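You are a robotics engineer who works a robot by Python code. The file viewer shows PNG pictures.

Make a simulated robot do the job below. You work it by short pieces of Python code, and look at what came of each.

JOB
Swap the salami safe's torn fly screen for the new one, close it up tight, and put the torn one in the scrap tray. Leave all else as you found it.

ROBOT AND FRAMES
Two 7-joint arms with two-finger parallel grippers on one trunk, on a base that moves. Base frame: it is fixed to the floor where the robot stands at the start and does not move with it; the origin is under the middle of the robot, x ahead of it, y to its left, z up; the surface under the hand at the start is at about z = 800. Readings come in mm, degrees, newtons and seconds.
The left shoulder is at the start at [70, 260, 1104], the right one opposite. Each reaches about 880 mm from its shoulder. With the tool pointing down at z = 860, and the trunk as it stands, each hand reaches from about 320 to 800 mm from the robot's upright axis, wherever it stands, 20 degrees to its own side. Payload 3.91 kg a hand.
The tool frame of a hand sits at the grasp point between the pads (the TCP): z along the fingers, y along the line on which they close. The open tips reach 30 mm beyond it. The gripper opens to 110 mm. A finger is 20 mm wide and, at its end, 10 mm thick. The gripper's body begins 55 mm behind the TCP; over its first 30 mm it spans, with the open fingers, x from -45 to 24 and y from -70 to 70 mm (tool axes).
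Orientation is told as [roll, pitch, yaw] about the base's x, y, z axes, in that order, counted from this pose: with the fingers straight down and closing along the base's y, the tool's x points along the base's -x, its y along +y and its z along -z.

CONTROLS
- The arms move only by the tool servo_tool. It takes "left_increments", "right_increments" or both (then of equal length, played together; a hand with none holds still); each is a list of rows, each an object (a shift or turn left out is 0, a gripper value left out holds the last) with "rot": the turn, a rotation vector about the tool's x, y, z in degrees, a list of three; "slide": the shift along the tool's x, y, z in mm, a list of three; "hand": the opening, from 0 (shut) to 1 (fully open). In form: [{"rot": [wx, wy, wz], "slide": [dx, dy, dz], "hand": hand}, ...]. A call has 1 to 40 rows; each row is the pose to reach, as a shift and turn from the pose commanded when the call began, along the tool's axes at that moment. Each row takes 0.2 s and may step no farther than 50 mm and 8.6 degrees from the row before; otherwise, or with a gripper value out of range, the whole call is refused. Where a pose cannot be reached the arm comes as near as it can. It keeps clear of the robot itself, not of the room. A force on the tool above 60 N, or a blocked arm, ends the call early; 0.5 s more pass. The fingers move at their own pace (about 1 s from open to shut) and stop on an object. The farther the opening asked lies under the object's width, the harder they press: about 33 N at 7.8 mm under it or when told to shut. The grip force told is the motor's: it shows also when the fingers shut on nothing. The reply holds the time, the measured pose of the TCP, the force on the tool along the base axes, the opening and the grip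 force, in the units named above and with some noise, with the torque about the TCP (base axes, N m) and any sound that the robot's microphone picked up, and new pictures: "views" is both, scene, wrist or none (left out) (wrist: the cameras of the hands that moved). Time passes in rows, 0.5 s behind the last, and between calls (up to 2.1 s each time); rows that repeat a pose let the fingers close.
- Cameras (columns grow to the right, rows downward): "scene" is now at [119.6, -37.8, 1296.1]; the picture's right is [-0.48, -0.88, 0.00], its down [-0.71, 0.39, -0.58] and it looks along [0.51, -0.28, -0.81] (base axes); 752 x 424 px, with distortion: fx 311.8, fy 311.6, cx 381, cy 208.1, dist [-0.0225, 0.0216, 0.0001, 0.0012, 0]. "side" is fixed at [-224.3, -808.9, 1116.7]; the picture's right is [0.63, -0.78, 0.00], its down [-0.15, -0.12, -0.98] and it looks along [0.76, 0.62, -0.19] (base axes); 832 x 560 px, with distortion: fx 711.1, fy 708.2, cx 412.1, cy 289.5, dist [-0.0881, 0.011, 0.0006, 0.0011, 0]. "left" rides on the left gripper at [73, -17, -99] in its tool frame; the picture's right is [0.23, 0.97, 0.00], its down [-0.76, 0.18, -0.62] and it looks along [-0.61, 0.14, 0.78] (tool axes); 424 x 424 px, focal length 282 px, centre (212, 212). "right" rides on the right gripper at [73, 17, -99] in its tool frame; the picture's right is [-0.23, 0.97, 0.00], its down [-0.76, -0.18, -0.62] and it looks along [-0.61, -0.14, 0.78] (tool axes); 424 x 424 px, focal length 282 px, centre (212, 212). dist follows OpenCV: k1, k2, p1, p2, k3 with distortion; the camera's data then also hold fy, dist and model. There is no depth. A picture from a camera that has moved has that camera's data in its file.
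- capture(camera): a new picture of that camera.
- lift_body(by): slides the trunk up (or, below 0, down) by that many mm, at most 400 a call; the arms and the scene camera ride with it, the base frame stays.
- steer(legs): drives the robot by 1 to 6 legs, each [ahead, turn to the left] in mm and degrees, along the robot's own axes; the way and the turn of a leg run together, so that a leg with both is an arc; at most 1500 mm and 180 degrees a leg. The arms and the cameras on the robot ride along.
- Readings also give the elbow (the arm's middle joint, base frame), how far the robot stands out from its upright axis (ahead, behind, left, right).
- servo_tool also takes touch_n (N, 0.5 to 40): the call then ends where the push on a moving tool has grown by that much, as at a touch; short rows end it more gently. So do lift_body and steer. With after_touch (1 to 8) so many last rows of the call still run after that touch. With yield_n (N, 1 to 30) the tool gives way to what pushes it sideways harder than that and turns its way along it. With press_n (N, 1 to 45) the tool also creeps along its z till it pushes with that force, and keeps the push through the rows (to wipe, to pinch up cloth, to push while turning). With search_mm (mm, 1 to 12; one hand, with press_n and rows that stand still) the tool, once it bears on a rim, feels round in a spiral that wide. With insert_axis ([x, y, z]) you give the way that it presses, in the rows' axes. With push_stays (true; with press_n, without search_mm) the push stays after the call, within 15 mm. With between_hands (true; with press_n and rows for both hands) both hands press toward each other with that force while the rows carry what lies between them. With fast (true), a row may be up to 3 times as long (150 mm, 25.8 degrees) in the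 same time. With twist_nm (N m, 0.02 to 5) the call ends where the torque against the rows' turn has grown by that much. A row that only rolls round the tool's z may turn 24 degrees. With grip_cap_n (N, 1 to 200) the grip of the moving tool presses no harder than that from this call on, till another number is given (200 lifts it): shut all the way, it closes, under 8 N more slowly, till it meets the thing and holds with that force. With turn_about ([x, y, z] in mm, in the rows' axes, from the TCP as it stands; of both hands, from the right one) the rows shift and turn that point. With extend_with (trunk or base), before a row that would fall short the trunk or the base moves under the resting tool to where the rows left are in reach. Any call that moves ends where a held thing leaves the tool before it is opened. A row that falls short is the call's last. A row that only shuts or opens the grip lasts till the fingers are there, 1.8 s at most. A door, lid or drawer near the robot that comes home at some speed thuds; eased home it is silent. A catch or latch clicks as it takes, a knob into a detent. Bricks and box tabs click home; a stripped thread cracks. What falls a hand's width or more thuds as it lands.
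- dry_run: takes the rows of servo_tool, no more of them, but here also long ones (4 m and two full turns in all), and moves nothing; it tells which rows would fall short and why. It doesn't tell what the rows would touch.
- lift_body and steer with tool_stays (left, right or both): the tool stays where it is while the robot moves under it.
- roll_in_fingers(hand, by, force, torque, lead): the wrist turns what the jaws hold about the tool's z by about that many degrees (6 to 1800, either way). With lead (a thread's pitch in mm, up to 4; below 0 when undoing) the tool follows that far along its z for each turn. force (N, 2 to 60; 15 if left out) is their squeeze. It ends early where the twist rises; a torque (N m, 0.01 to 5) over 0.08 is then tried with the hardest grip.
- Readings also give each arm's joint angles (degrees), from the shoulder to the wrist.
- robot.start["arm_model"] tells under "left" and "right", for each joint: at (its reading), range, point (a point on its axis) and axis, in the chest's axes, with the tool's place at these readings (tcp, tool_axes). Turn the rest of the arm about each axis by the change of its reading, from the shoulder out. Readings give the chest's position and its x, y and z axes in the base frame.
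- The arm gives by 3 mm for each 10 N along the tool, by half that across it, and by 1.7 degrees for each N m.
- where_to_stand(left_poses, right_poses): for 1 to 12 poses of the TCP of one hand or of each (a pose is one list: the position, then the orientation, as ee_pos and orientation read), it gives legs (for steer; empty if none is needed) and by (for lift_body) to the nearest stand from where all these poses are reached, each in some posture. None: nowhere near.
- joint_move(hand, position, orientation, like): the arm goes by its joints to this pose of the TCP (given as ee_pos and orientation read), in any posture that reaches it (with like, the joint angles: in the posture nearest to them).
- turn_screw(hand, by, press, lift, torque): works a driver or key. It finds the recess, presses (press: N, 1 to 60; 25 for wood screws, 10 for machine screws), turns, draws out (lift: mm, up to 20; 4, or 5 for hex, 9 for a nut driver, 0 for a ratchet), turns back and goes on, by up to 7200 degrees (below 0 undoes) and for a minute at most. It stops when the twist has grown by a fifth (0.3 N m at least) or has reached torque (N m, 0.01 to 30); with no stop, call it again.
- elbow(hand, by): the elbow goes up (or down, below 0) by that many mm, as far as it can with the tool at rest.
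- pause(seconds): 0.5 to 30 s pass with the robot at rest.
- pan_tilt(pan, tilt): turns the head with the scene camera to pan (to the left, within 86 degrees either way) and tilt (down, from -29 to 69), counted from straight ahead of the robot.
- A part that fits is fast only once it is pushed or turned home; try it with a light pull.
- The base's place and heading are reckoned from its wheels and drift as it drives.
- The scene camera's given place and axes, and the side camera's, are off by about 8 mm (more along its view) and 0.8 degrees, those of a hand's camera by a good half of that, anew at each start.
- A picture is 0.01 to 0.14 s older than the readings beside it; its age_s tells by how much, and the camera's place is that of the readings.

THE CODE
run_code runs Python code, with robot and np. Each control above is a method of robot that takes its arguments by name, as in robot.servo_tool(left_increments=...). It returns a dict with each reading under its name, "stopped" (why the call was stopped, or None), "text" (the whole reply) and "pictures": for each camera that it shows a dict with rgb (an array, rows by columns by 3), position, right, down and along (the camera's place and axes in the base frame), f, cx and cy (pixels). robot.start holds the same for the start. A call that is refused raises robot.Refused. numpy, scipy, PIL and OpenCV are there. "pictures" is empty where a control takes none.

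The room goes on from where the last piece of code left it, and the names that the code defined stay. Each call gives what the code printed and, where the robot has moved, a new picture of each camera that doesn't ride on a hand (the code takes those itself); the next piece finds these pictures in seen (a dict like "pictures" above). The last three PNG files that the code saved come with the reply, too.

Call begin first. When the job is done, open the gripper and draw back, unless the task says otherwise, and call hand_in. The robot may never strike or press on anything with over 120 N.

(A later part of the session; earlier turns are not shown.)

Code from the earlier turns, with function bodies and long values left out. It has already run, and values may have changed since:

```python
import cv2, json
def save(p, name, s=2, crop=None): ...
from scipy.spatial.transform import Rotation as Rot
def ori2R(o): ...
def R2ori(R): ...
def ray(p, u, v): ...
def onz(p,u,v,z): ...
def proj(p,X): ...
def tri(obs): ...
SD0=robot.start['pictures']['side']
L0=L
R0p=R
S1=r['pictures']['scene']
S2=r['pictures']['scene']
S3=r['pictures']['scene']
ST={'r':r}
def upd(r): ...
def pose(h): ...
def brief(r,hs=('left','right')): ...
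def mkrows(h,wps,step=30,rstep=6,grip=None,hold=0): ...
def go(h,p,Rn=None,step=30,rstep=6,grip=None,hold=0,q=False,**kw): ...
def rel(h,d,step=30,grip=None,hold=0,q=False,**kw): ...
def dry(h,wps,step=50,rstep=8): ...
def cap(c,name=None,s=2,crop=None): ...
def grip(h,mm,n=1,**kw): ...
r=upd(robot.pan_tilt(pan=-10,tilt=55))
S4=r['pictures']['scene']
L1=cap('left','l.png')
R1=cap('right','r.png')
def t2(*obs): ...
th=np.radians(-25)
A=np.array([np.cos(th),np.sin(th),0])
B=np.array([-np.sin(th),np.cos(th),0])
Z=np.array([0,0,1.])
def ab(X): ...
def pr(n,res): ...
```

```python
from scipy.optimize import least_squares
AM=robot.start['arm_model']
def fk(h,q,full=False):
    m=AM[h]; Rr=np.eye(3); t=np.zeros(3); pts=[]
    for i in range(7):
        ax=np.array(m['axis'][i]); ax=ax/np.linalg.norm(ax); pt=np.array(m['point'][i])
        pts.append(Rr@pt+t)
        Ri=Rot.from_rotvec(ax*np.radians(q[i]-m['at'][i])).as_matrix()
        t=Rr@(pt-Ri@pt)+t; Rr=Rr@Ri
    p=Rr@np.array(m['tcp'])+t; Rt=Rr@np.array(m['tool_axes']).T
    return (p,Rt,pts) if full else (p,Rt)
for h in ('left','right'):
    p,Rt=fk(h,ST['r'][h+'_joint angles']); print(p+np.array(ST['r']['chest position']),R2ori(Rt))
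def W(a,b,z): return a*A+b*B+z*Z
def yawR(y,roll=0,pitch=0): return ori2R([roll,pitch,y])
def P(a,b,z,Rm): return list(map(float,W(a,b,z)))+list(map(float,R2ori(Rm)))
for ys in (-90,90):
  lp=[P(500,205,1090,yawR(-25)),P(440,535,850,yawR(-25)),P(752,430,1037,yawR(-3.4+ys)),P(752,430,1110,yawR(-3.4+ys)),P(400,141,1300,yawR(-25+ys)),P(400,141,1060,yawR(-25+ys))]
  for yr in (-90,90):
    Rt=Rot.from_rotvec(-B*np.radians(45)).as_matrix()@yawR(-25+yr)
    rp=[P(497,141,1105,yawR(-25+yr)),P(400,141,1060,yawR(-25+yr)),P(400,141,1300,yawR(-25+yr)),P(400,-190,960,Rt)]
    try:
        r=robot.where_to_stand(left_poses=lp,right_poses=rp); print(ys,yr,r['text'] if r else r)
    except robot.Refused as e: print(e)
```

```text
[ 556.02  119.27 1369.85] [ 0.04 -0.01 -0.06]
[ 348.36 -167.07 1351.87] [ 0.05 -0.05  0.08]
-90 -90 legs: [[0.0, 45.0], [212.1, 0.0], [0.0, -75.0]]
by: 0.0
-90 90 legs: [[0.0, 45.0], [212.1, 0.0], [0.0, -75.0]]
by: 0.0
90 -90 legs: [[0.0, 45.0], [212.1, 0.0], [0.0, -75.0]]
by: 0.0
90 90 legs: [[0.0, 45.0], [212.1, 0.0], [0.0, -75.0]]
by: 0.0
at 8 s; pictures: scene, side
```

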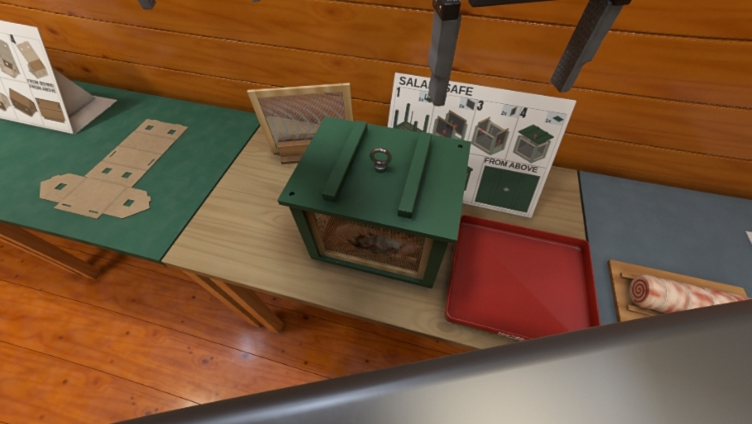

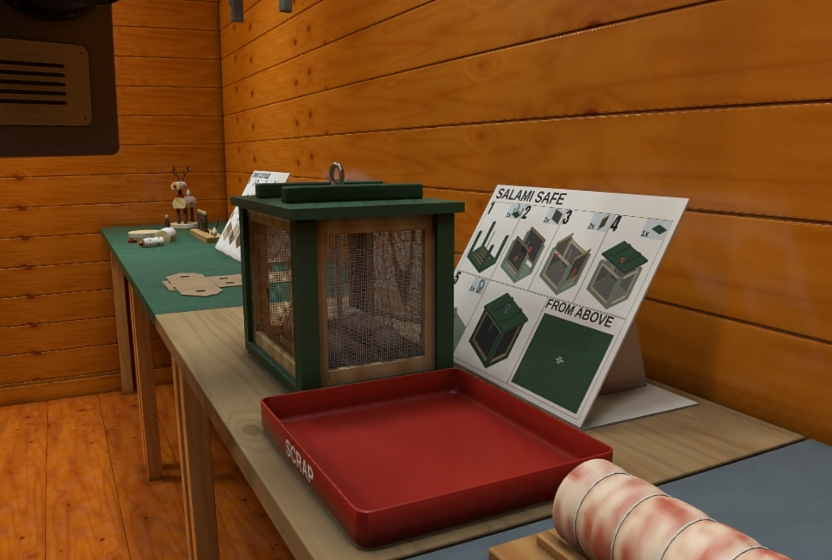

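```python
import time
LIM=np.array(AM['left']['range'])
def fkj(h,q):
    m=AM[h]; Rr=np.eye(3); t=np.zeros(3); pts=[]; axs=[]
    for i in range(7):
        ax=np.array(m['axis'][i]); ax=ax/np.linalg.norm(ax); pt=np.array(m['point'][i])
        pts.append(Rr@pt+t); axs.append(Rr@ax)
        an=np.radians(q[i]-m['at'][i]); K=np.array([[0,-ax[2],ax[1]],[ax[2],0,-ax[0]],[-ax[1],ax[0],0]])
        Ri=np.eye(3)+np.sin(an)*K+(1-np.cos(an))*K@K
        t=Rr@(pt-Ri@pt)+t; Rr=Rr@Ri
    p=Rr@np.array(m['tcp'])+t; Rt=Rr@np.array(m['tool_axes']).T
    axs=np.array(axs); pts=np.array(pts)
    J=np.vstack([np.cross(axs,p-pts).T,axs.T*200])*np.pi/180
    return p,Rt,J,pts
def ik(h,p,Rt,q0,it=60,mg=0):
    q=np.array(q0,float); lo=LIM[:,0]+mg; hi=LIM[:,1]-mg
    for k in range(it):
        pc,Rc,J,pts=fkj(h,q)
        e=np.r_[p-pc,cv2.Rodrigues(Rt@Rc.T)[0].ravel()*200]
        if np.linalg.norm(e)<0.3: break
        w=np.ones(7)
        for _ in range(3):
            Jw=J*w; dq=w*(Jw.T@np.linalg.solve(Jw@Jw.T+0.05*np.eye(6),e))
            bad=((q>=hi-1e-6)&(dq>0))|((q<=lo+1e-6)&(dq<0))
            if not bad.any(): break
            w[bad]=0
        s=np.abs(dq).max(); dq*=min(1,20/s) if s>0 else 1
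        q=np.clip(q+dq,lo,hi)
    return q,np.linalg.norm(e),pts
rng=np.random.default_rng(0)
def best(h,pw,Rw,stand,n=8):
    a,b,hd,cz=stand; Rb=Rot.from_euler('z',hd,degrees=True).as_matrix()
    p=Rb.T@(pw-W(a,b,cz)); Rt=Rb.T@Rw
    for mg in (20,12,5,0):
        for k in range(n):
            q0=LIM[:,0]+(LIM[:,1]-LIM[:,0])*rng.uniform(.15,.85,7)
            q,e,pts=ik(h,p,Rt,q0,40,mg)
            if e<1: return mg,q.round(0),(Rb@pts[3]+W(a,b,cz)).round(0)
    return -1,None,None
Rtl=lambda yr:Rot.from_rotvec(-B*np.radians(45)).as_matrix()@yawR(-25+yr)
poses=[('left','batten',W(500,205,1090),yawR(-25)),('left','park',W(440,535,850),yawR(-25)),
('left','new-',W(752,430,1037),yawR(-93)),('left','newup-',W(752,430,1110),yawR(-93)),('left','top-',W(400,141,1300),yawR(-115)),('left','in-',W(400,141,1060),yawR(-115)),
('right','nut',W(497,141,1105),yawR(65)),('right','old+',W(400,141,1060),yawR(65)),('right','oldtop+',W(400,141,1300),yawR(65)),('right','tray+',W(380,-190,850),Rtl(90))]
t0=time.time()
for stand in [(72,199,-30,1303),(40,140,-25,1303),(40,140,-25,1400),(20,140,-35,1350)]:
    print(stand)
    for h,n,p,Rw in poses: print('  ',n,*best(h,p,Rw,stand,5))
print(time.time()-t0)
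```

```text
(72, 199, -30, 1303)
   batten 12 [ 109.    6. -104.  114.  -72.   13. -158.] [ 659.  171. 1419.]
   park 20 [  71.   59. -110.  121.  -62.  -27.  152.] [ 671.  507. 1220.]
   new- 5 [ 102.   19. -124.   59.  -69.   25.   68.] [ 703.  246. 1360.]
   newup- 12 [ 110.   18. -128.   60.  -72.   32.   68.] [ 692.  246. 1411.]
   top- 20 [141.  -0. -93. 111. -63.  45. 126.] [ 531.  191. 1595.]
   in- 5 [ 120.  -13. -116.  121.  -48.   10.  136.] [ 561.   83. 1474.]
   nut 20 [ 116.    2. -110.  111.  -63.   18.  104.] [ 387. -269. 1460.]
   old+ 12 [ 105.   -0. -101.  129.  -72.    5.  124.] [ 413. -266. 1396.]
   oldtop+ 20 [141.   8. -93. 120. -64.  45. 116.] [ 276. -252. 1595.]
   tray+ 12 [-25.   4.  34. 127. -57. -45. -55.] [-60. -81. 951.]
(40, 140, -25, 1303)
   batten -1 None None
   park 20 [  71.   58. -105.  108.  -63.  -19.  137.] [ 589.  504. 1224.]
   new- 12 [  72.   -1.  -13.   24.   64. -103. -126.] [ 597.  146. 1217.]
   newup- 5 [  82.   -1.  -19.   16.   71. -110. -133.] [ 603.  139. 1276.]
   top- 20 [141.   4. -97. 111. -64.  45. 115.] [ 486.  207. 1594.]
   in- 5 [101.  -2. -97. 120. -79.   6. 121.] [ 588.  121. 1369.]
   nut 20 [ 115.   -1. -111.  102.  -64.   20.  103.] [ 379. -269. 1453.]
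   old+ 12 [ 106.   -3. -103.  120.  -70.    7.  122.] [ 399. -264. 1401.]
   oldtop+ 20 [ 144.    3. -101.  111.  -59.   46.  116.] [ 262. -243. 1605.]
   tray+ 12 [-28.  -2.  26. 130. -42. -51. -65.] [-90. -95. 955.]
(40, 140, -25, 1400)
   batten 5 [ 111.    0. -132.  108.  -44.    9. -167.] [ 586.  144. 1516.]
   park 20 [  68.   50. -121.   94.  -43.  -17.  131.] [ 601.  460. 1287.]
   new- 20 [ 64.   7.   2.  25. -45. -89. -31.] [ 606.  210. 1263.]
   newup- 5 [  59.    2.    1.   50.    0. -109.  -71.] [ 583.  187. 1230.]
   top- 20 [128.   1. -98. 119. -64.  30. 122.] [ 533.  170. 1630.]
   in- 12 [  97.   -6. -115.  115.  -64.   -4.  118.] [ 578.   99. 1430.]
   nut 20 [ 103.   -3. -114.   99.  -64.    9.  101.] [ 404. -270. 1469.]
   old+ 12 [  95.   -5. -112.  114.  -67.   -5.  118.] [ 414. -256. 1419.]
   oldtop+ 20 [128.   1. -98. 119. -64.  30. 122.] [ 331. -262. 1630.]
   tray+ 20 [-21.  41. -37. 111.  26. -37. -55.] [-128. -333. 1115.]
(20, 140, -35, 1350)
   batten 5 [ 106.   21. -112.  115.  -69.    6. -167.] [ 634.  175. 1437.]
   park 20 [ 36.  67. -69. 104. -64. -25. 127.] [ 567.  505. 1216.]
   new- 12 [ 96.   6. 135.  43.  59.  36. 155.] [ 626.  127. 1367.]
   newup- 12 [103.   5. 131.  45.  67.  38. 159.] [ 620.  127. 1412.]
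   top- 20 [ 136.   12. -101.  122.  -63.   37.  124.] [ 530.  181. 1617.]
   in- 12 [  99.    7. -107.  124.  -72.   -1.  126.] [ 602.   90. 1400.]
   nut 5 [ 105.  -13. -107.   82.  -71.   17.   87.] [ 341. -241. 1432.]
   old+ -1 None None
   oldtop+ 12 [ 136.   -7. -100.  102.  -62.   41.  106.] [ 246. -220. 1613.]
   tray+ 20 [-19.  -3.  14. 115. -29. -50. -83.] [-83. -72. 982.]
6.509918451309204
at 8 s; pictures: none, as the robot has not moved
```

```python
r=upd(robot.steer(legs=[[0,47],[178,0],[0,-73]])); print(r['text'])
r=upd(robot.pan_tilt(pan=0,tilt=55)); S5=r['pictures']['scene']; save(S5,'a.png',2)
```

```text
clock: 15.3
left_ee_pos: [672.8, -22.8, 1369.7]
left_orientation: [0.0, 0.0, -27.1]
left_ft_force: [-0.3, 0.5, 0.0]
left_wrist_torque: [0.0, 0.0, -0.01]
left_opening: 110.0
left_grip_force: 0.0
left_joint angles: [140.5, -1.8, -131.5, 63.5, -83.7, 62.4, 138.8]
left_elbow: [512.7, 175.0, 1583.3]
right_ee_pos: [355.0, -182.4, 1353.4]
right_orientation: [0.0, 0.0, -27.2]
right_ft_force: [-0.4, -0.2, -0.2]
right_wrist_torque: [0.0, -0.01, 0.0]
right_opening: 110.0
right_grip_force: 0.1
right_joint angles: [142.8, 27.8, -89.7, 122.4, -84.0, 52.6, -172.3]
right_elbow: [184.3, -369.7, 1576.5]
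trunk travel left (down, up): [-812.0, 128.0]
robot x, y, heading: [123.2, 121.3, -27.2]
stands out: [612.0, 284.0, 328.0, 469.0]
chest position: [120.4, 123.0, 1302.0]
chest axes: [[0.8906, -0.4549, -0.0002], [0.4549, 0.8906, -0.0006], [0.0004, 0.0004, 1.0]]
head pan, tilt: [-10.0, 54.9]
at 16 s; pictures: scene, side, a.png
```

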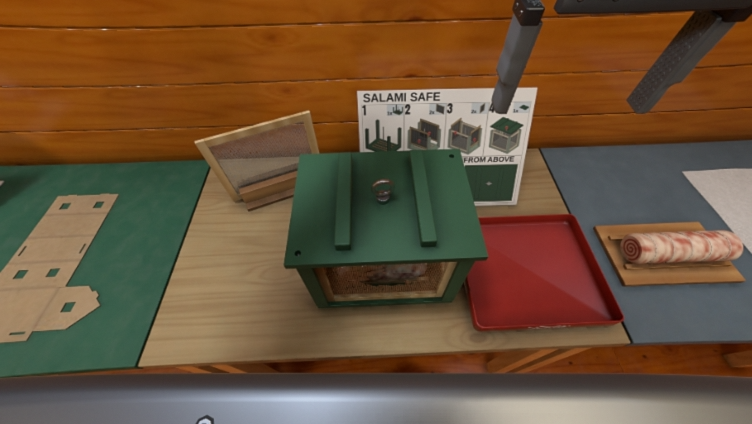

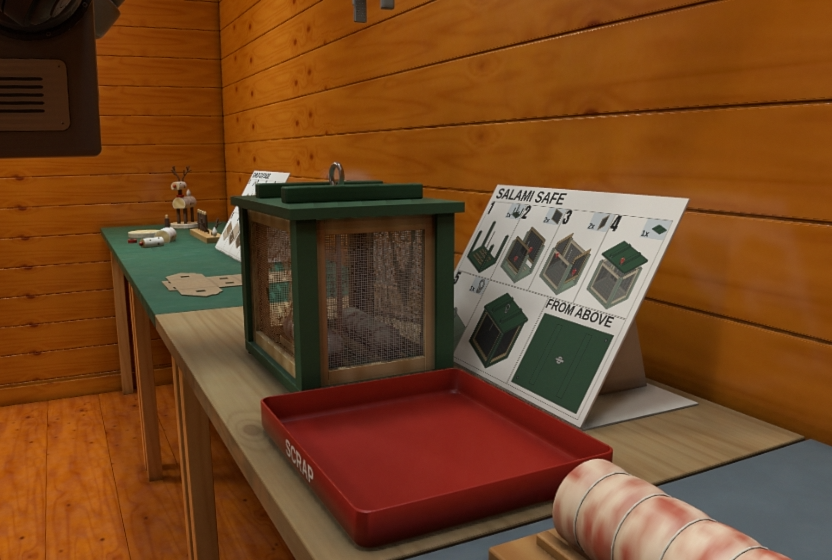

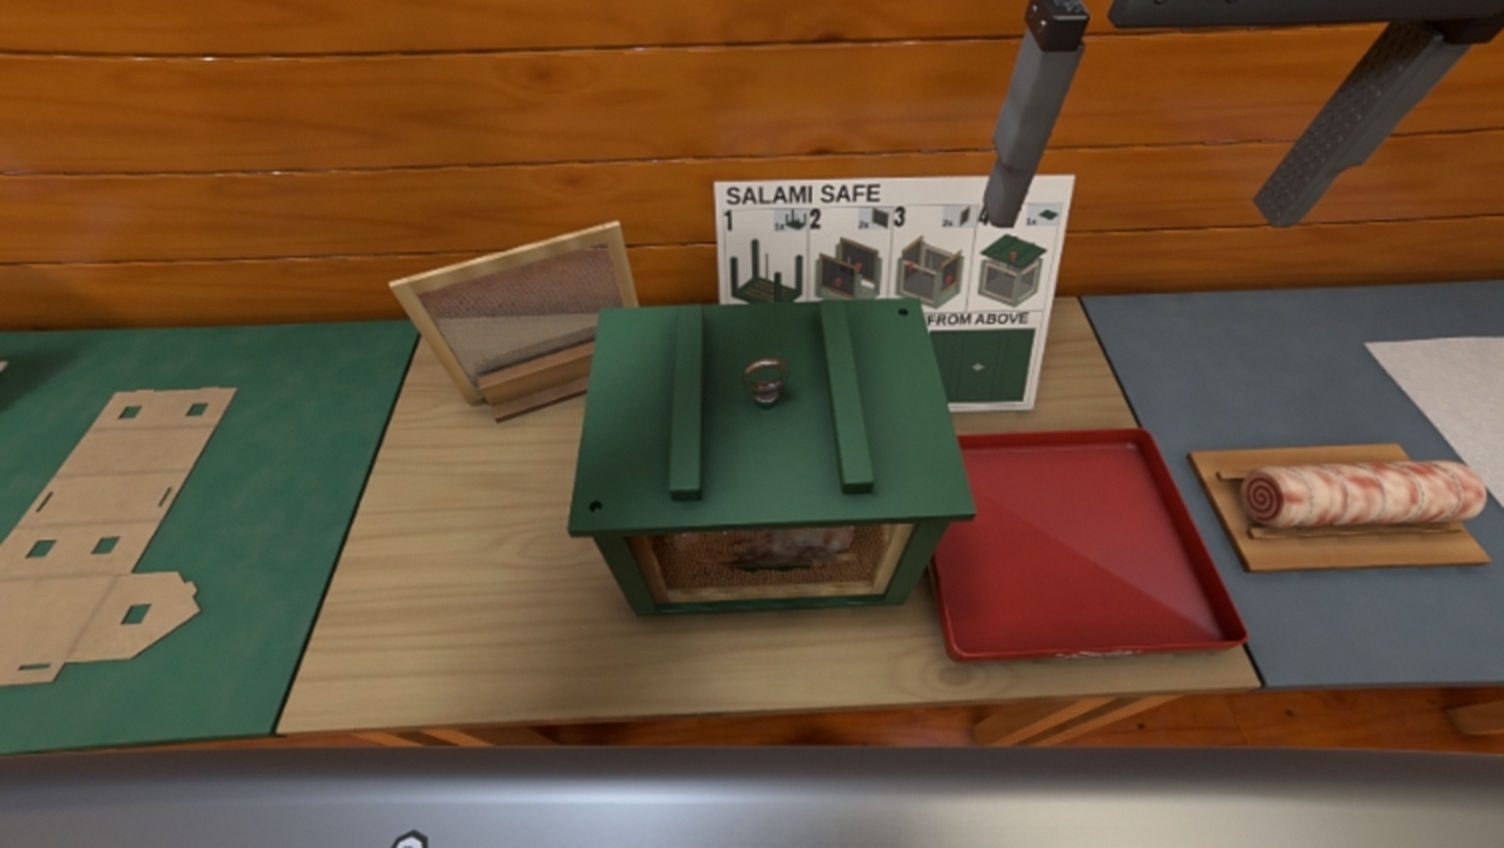

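```python
def capw(h,name=None,s=2,crop=None):
    r=upd(robot.capture(camera=h)) if False else robot.capture(camera=h)
    p=r['pictures'][h]
    p['h']=h
    rr=r if (h+'_ee_pos') in r else ST['r']
    p['tp']=np.array(rr[h+'_ee_pos'],float); p['tR']=ori2R(rr[h+'_orientation'])
    if name: save(p,name,s,crop)
    return p
go('left',W(500,500,1330),yawR(-25))
go('right',W(420,120,1280),yawR(-35)); robot.pause(seconds=0.5)
RV=[capw('right','r0.png')]
go('right',W(497,230,1300),yawR(-115)); robot.pause(seconds=0.5)
RV.append(capw('right','r1.png'))
go('right',W(580,141,1280),yawR(-205)); robot.pause(seconds=0.5)
RV.append(capw('right','r2.png'))
print(robot.capture(camera='right').keys())
```

```text
t=18.7 stopped=None
 left: p=[662.4, 242.2, 1329.3] o=[-0.3, 0.0, -25.1] F=[0.0, 0.1, 1.1] T=[0.02, -0.02, 0.0] open=110.0 grip=0.0 q=[158.2, 37.8, -137.1, 110.2, -77.5, 46.9, 147.5]
  >> left joints allow a turn about the tool's z of: [320.0, -20.0]
t=20.5 stopped=None
 right: p=[432.7, -68.5, 1280.7] o=[0.2, 0.1, -35.0] F=[-0.2, -0.2, 0.0] T=[0.02, -0.01, 0.0] open=110.0 grip=0.0 q=[137.8, 7.6, -97.5, 116.0, -64.9, 41.6, -147.2]
  >> right joints allow a turn about the tool's z of: [320.0, -20.0]
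t=24.4 stopped=None
 right: p=[547.9, -1.5, 1301.5] o=[0.0, -0.2, -115.1] F=[-0.1, -0.4, 0.5] T=[0.0, -0.01, -0.05] open=110.0 grip=0.0 q=[138.9, -12.9, -106.9, 80.6, -68.7, 51.4, -85.8]
  >> right joints allow a turn about the tool's z of: [260.0, -110.0]
t=28.4 stopped=None
 right: p=[584.2, -118.3, 1279.2] o=[-0.2, -0.1, 154.9] F=[0.6, 0.7, 0.2] T=[0.01, 0.02, 0.0] open=110.0 grip=0.0 q=[133.8, -5.4, -117.5, 77.4, -69.0, 49.4, -10.7]
  >> right joints allow a turn about the tool's z of: [190.0, -190.0]
dict_keys(['stopped', 'text', 'taken', 'pictures'])
at 29 s; pictures: scene, side, r0.png, r1.png, r2.png
```

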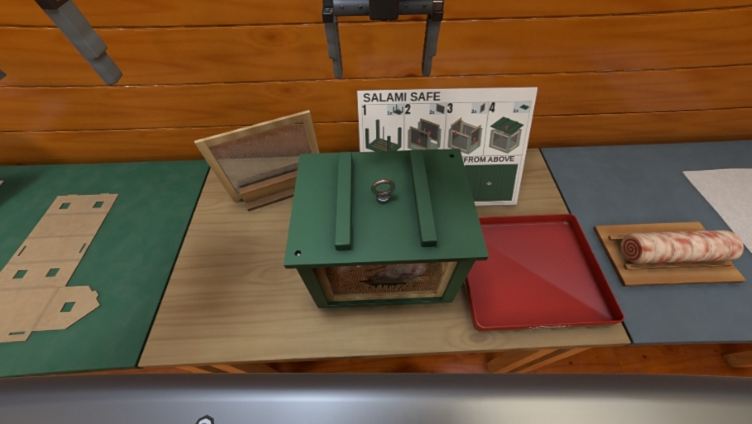

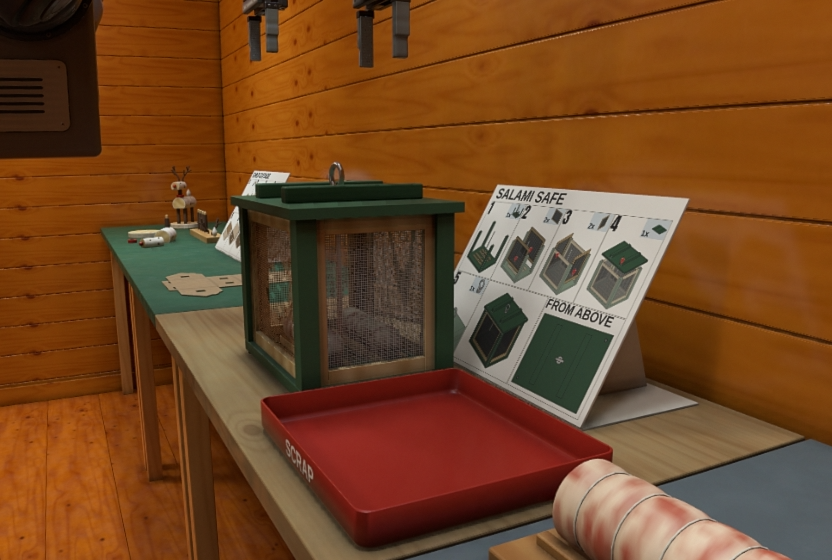

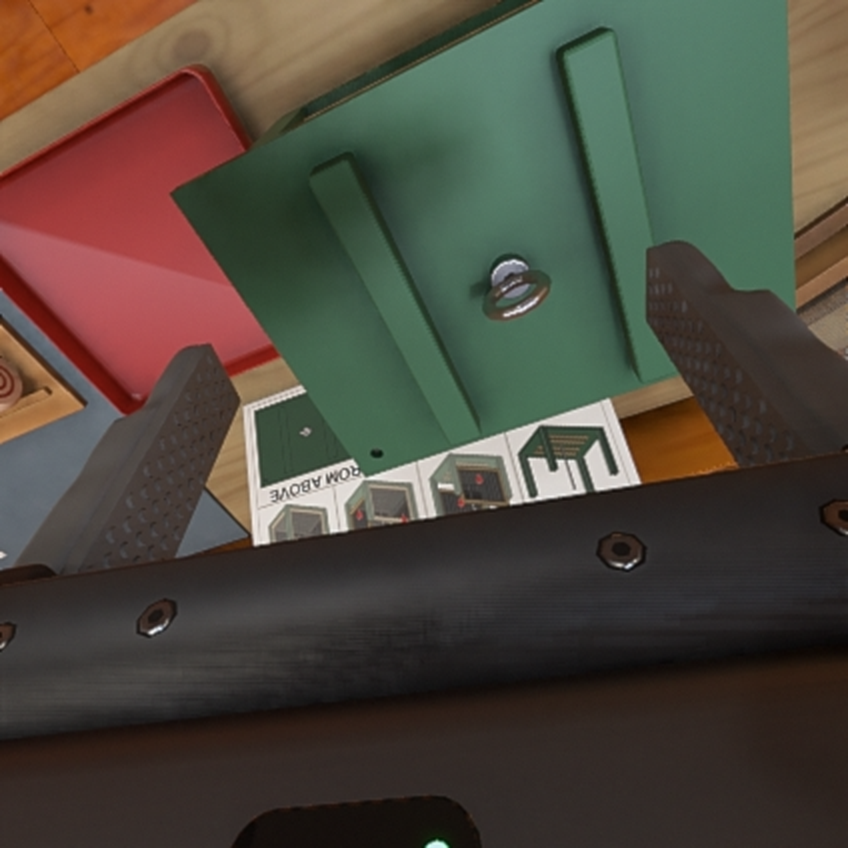

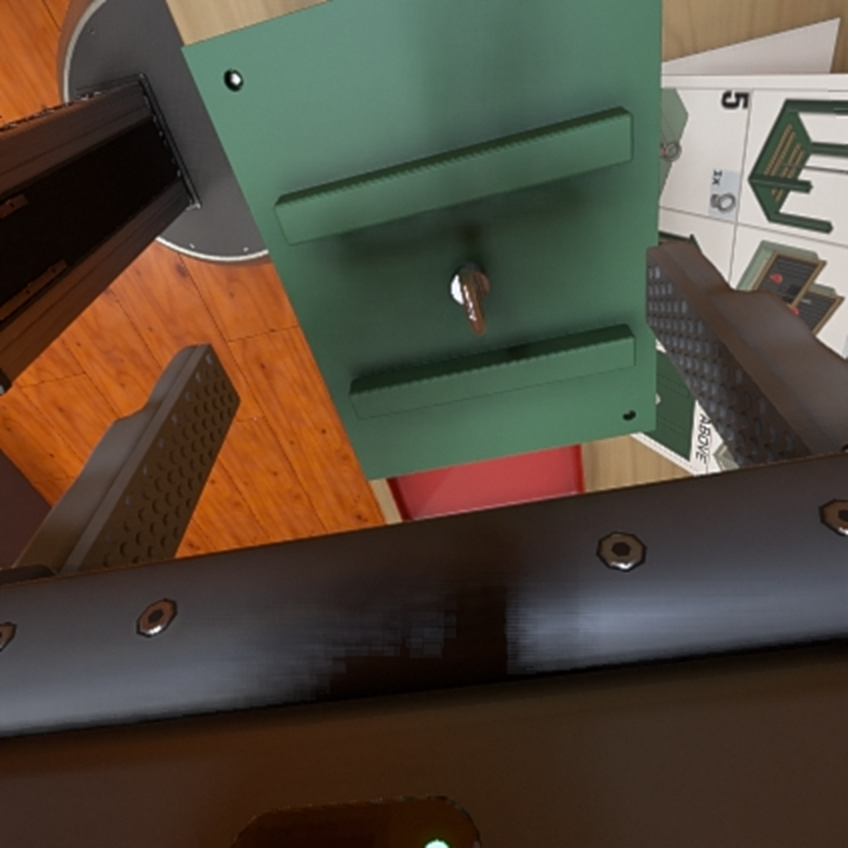

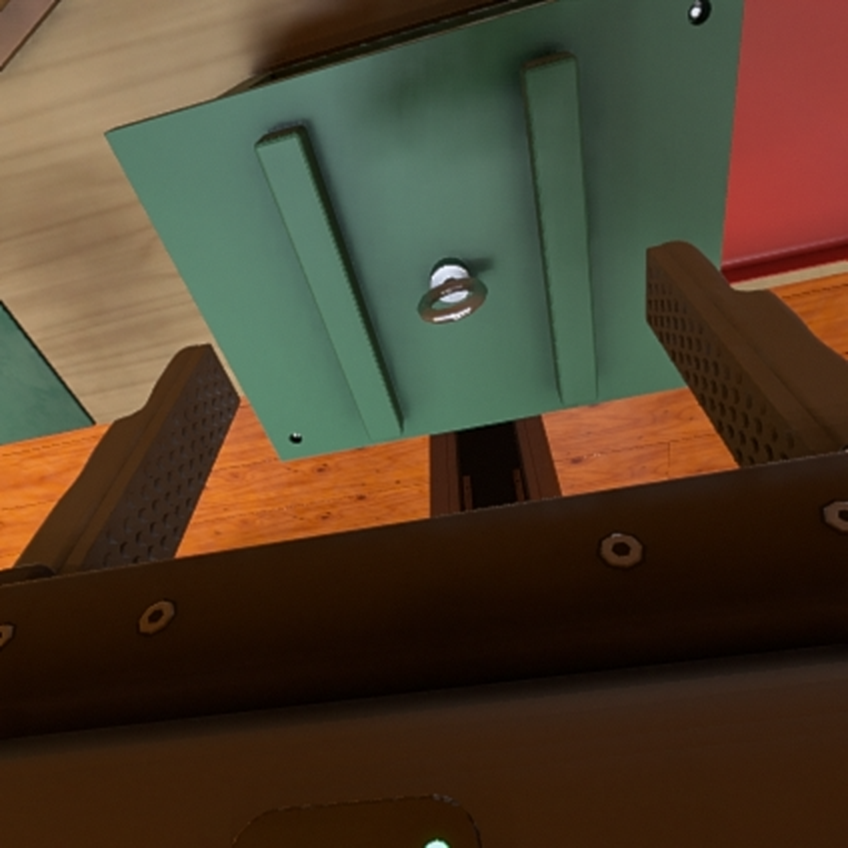

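```python
def tilt(axis,deg,Rm): return Rot.from_rotvec(axis*np.radians(deg)).as_matrix()@Rm
go('right',W(497,30,1330),yawR(-285)); upd(robot.pause(seconds=0.5))
RV.append(capw('right','r0.png'))
go('right',W(510,130,1290),tilt(A,-25,yawR(-285))); upd(robot.pause(seconds=0.5))
RV.append(capw('right','r1.png'))
go('right',W(497,100,1300),yawR(-200),q=True)
go('right',W(520,110,1300),tilt(B,25,yawR(-90)),q=True);
go('right',W(540,110,1290),tilt(B,25,yawR(-45))); upd(robot.pause(seconds=0.5))
RV.append(capw('right','r2.png'))
```

```text
t=32.1 stopped=None
 right: p=[462.4, -182.2, 1330.8] o=[-0.3, 0.0, 75.1] F=[-0.4, 0.7, 0.6] T=[0.03, -0.04, 0.05] open=110.0 grip=0.1 q=[145.5, 14.5, -114.0, 104.5, -68.1, 49.3, 76.1]
  >> right joints allow a turn about the tool's z of: [100.0, -260.0]
t=34.0 stopped=None
 right: p=[509.7, -113.7, 1295.8] o=[4.0, 20.2, 75.8] F=[1.2, -0.5, 0.9] T=[-0.01, 0.0, -0.01] open=110.0 grip=0.0 q=[146.8, -15.1, -125.3, 88.1, -72.2, 58.0, 70.3]
  >> right hand out of reach, approached as far as the arm can: row 5 (row 5: the arm would meet the robot's body; short by 19.0 mm and 4.0 degrees) | right joints allow a turn about the tool's z of: [100.0, 0.0]
t=44.2 stopped=None
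 right: p=[537.5, -129.4, 1290.9] o=[-9.0, 23.5, -46.7] F=[-0.7, 0.2, -0.6] T=[0.0, 0.02, -0.01] open=110.0 grip=0.0 q=[141.3, -8.3, -147.8, 79.5, -11.8, 84.7, -140.5]
  >> right joints allow a turn about the tool's z of: [140.0, -20.0]
at 45 s; pictures: scene, side, r0.png, r1.png, r2.png
```

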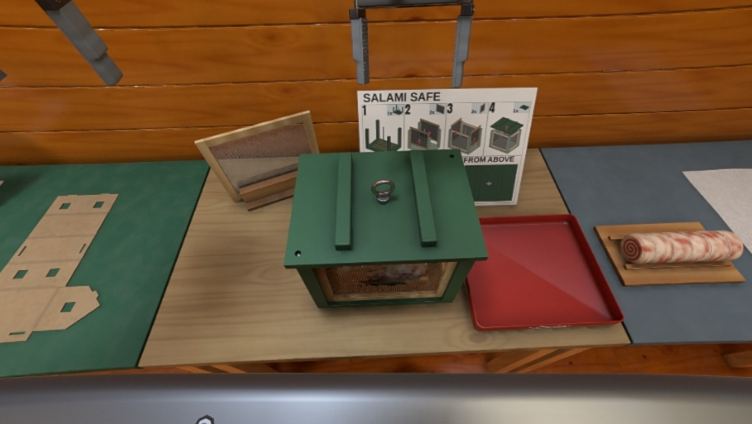

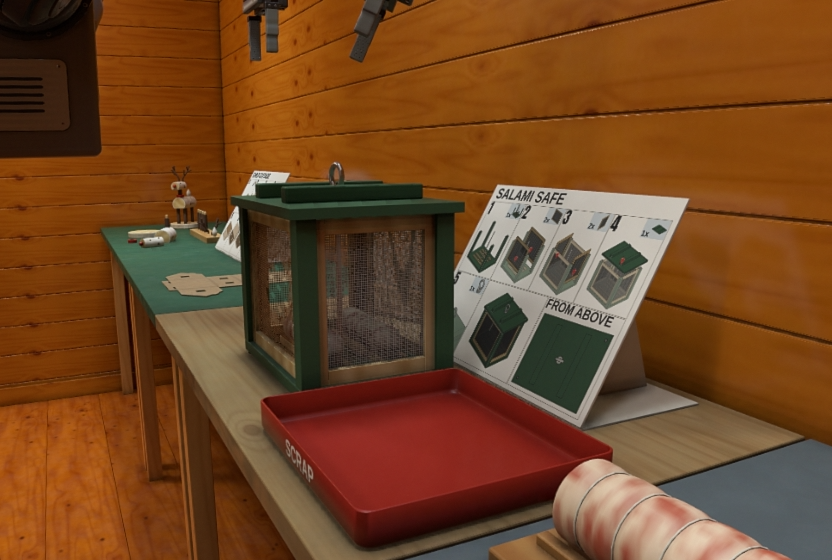

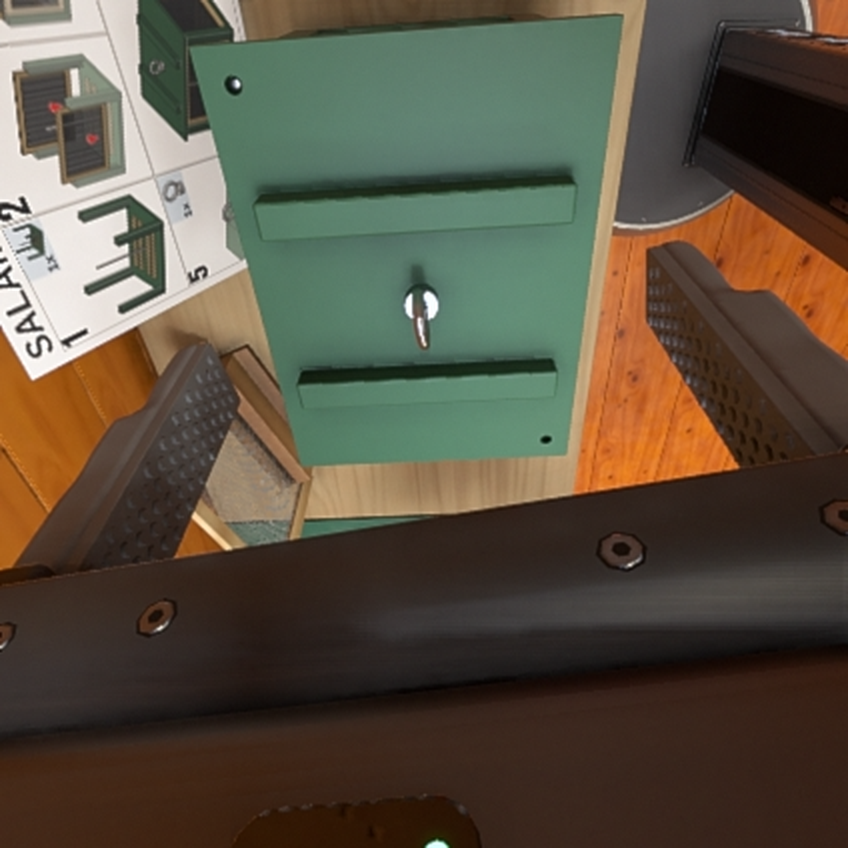

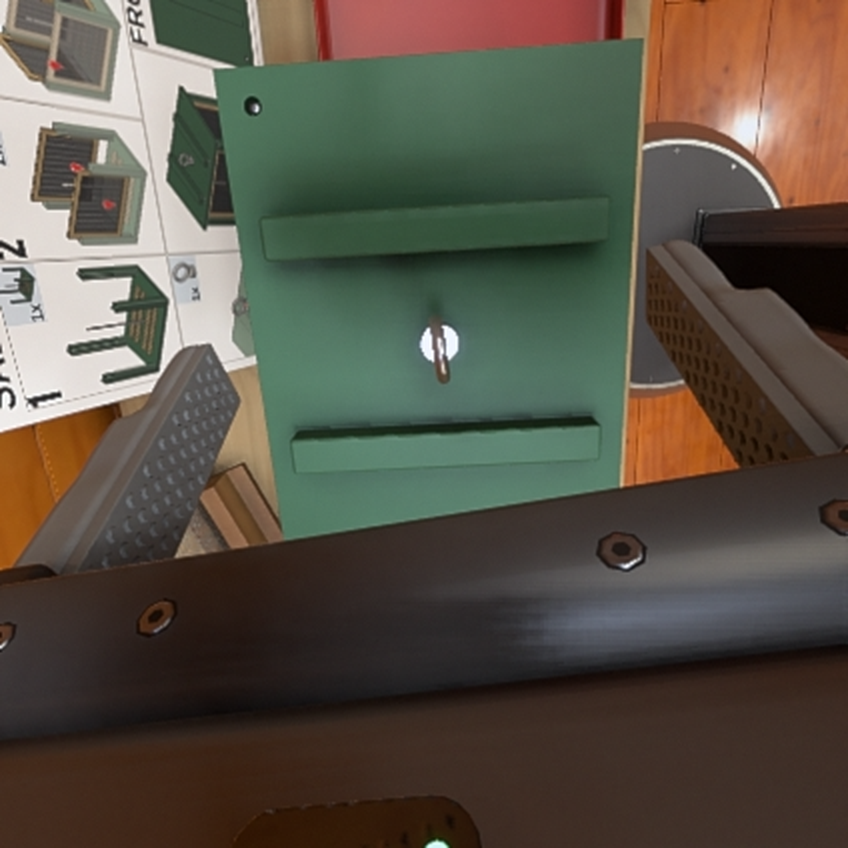

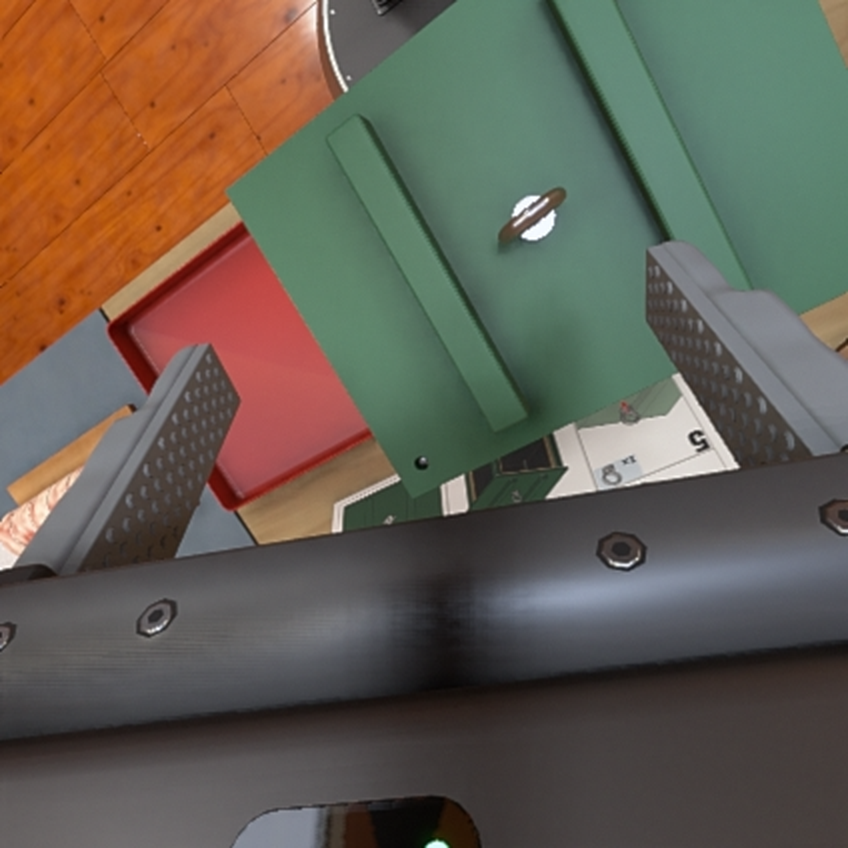

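```python
go('right',W(450,-170,1330),yawR(-60),q=True)
go('left',W(410,170,1320),yawR(-25)); upd(robot.pause(seconds=0.5))
LV=[capw('left','r0.png')]
go('left',W(497,260,1320),yawR(-115)); upd(robot.pause(seconds=0.5))
LV.append(capw('left','r1.png'))
go('left',W(600,160,1310),yawR(-205)); upd(robot.pause(seconds=0.5))
LV.append(capw('left','r2.png'))
```

```text
t=49.7 stopped=None
 left: p=[585.0, 149.8, 1328.5] o=[0.0, 0.0, -25.0] F=[-0.5, 0.3, -0.7] T=[-0.01, -0.04, -0.02] open=110.0 grip=0.1 q=[144.6, 34.0, -106.1, 118.4, -83.6, 46.6, 172.4]
  >> left hand out of reach, approached as far as the arm can: row 5 (row 5: joint 5, 7 at its end (1 is at the shoulder); short by 21.0 mm and 0.0 degrees) | left joints allow a turn about the tool's z of: [350.0, 0.0]
t=53.8 stopped=None
 left: p=[560.5, 23.9, 1320.4] o=[-0.2, 0.1, -115.3] F=[-0.3, -0.1, 0.5] T=[0.03, -0.03, 0.01] open=110.0 grip=0.1 q=[146.9, 13.8, -116.7, 107.0, -62.6, 49.5, 93.9]
  >> left joints allow a turn about the tool's z of: [280.0, -80.0]
t=57.7 stopped=None
 left: p=[611.4, -108.5, 1309.4] o=[0.0, 0.3, 155.2] F=[0.2, 0.0, 0.1] T=[0.0, -0.02, 0.02] open=110.0 grip=0.1 q=[142.5, -8.9, -135.4, 76.2, -47.0, 62.0, 0.3]
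  >> left joints allow a turn about the tool's z of: [180.0, -190.0]
at 58 s; pictures: scene, side, r0.png, r1.png, r2.png
```

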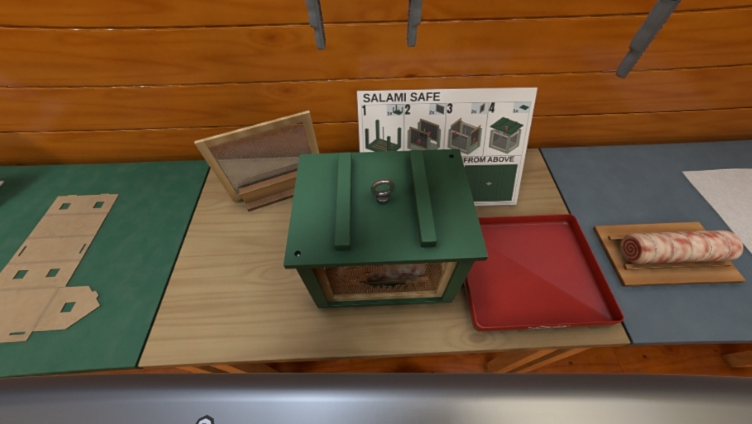

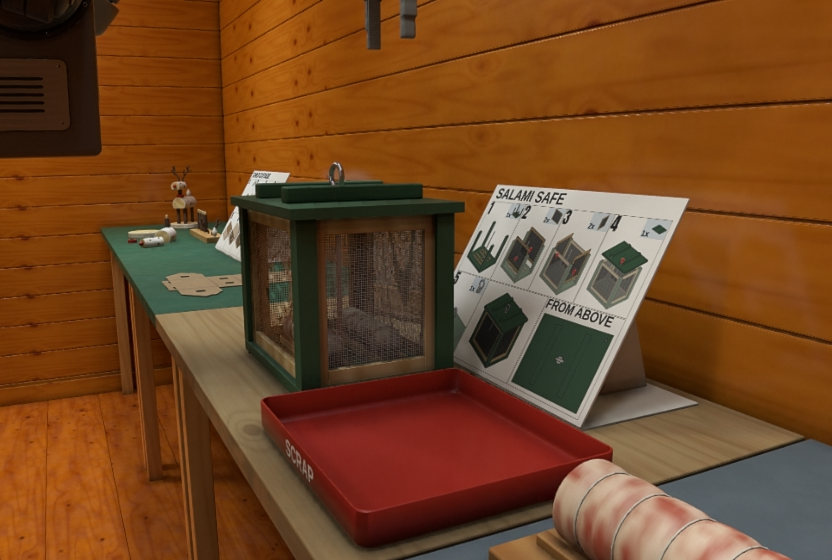

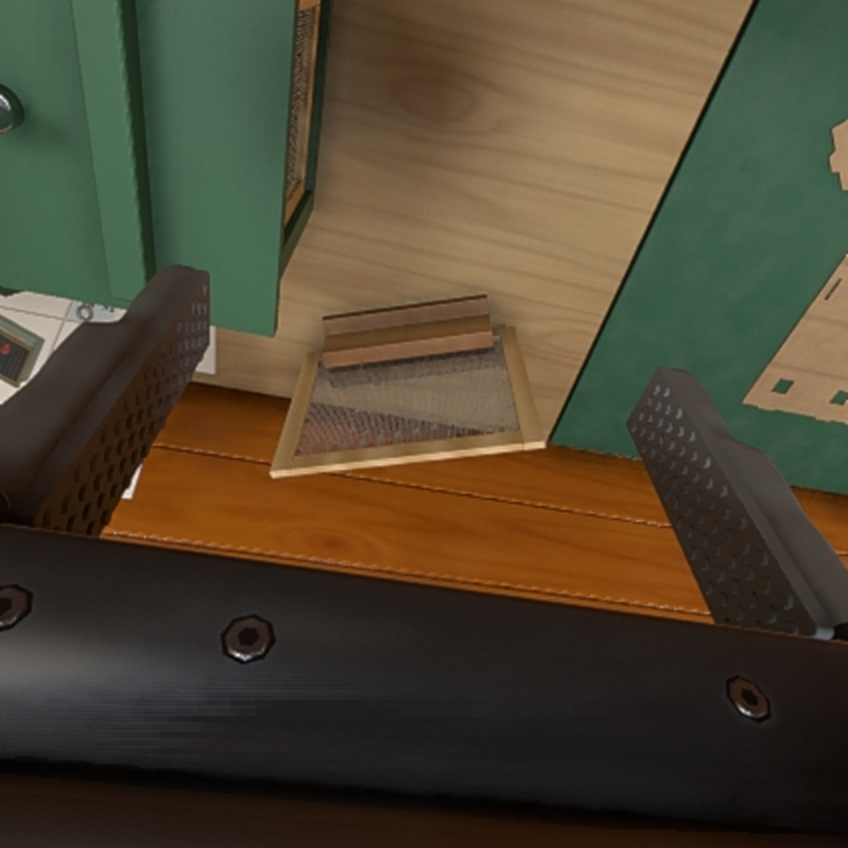

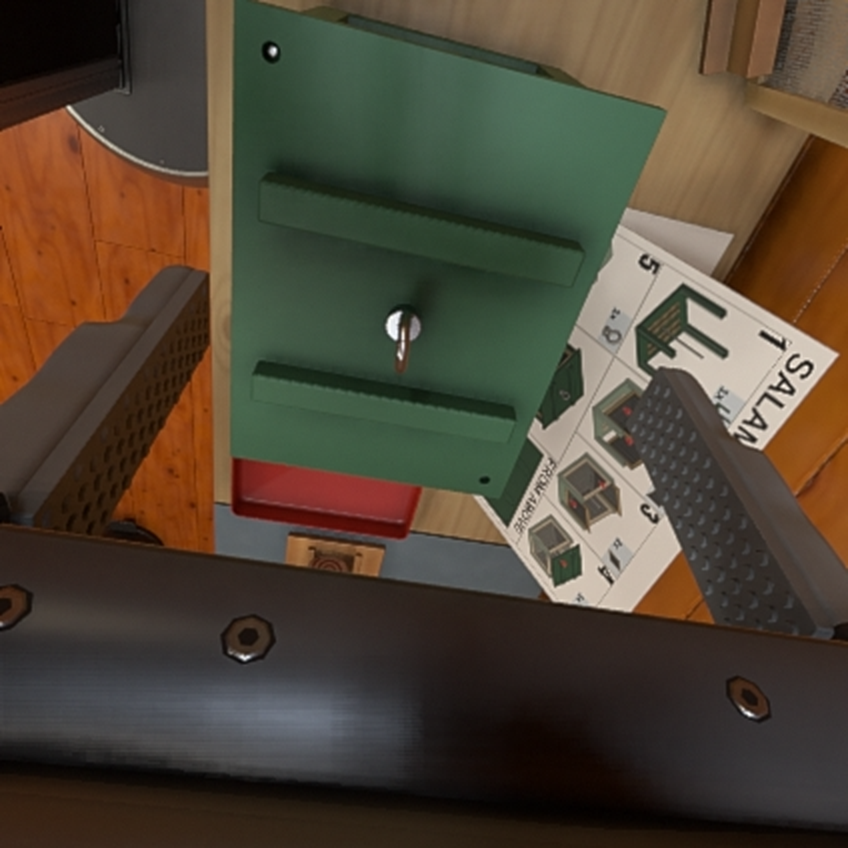

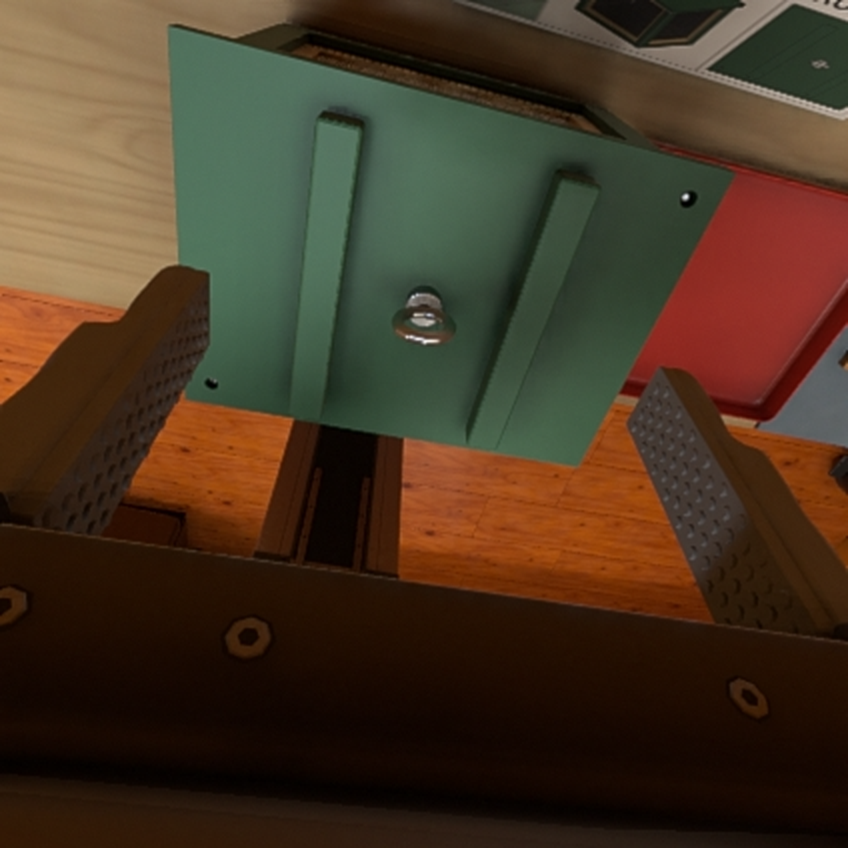

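```python
go('left',W(520,70,1320),yawR(-290)); upd(robot.pause(seconds=0.5))
LV.append(capw('left','r0.png'))
go('left',W(560,160,1300),yawR(-205),q=True)
go('left',W(520,170,1290),tilt(B,-25,yawR(-205))); upd(robot.pause(seconds=0.5))
LV.append(capw('left','r1.png'))
```

```text
t=61.7 stopped=None
 left: p=[502.3, -156.0, 1321.8] o=[-0.2, -0.1, 70.3] F=[0.0, -0.3, 0.1] T=[-0.02, 0.0, 0.01] open=110.0 grip=0.1 q=[148.7, -15.8, -127.8, 79.7, -38.0, 64.0, -65.6]
  >> left joints allow a turn about the tool's z of: [0.0, -260.0]
t=67.9 stopped=None
 left: p=[542.3, -66.5, 1288.7] o=[-0.2, 24.9, 154.7] F=[-0.3, -0.3, 0.6] T=[0.01, 0.04, -0.01] open=110.0 grip=0.1 q=[143.7, 2.2, -108.4, 112.7, -64.1, 20.5, 21.9]
  >> left joints allow a turn about the tool's z of: [200.0, -150.0]
at 68 s; pictures: scene, side, r0.png, r1.png
```

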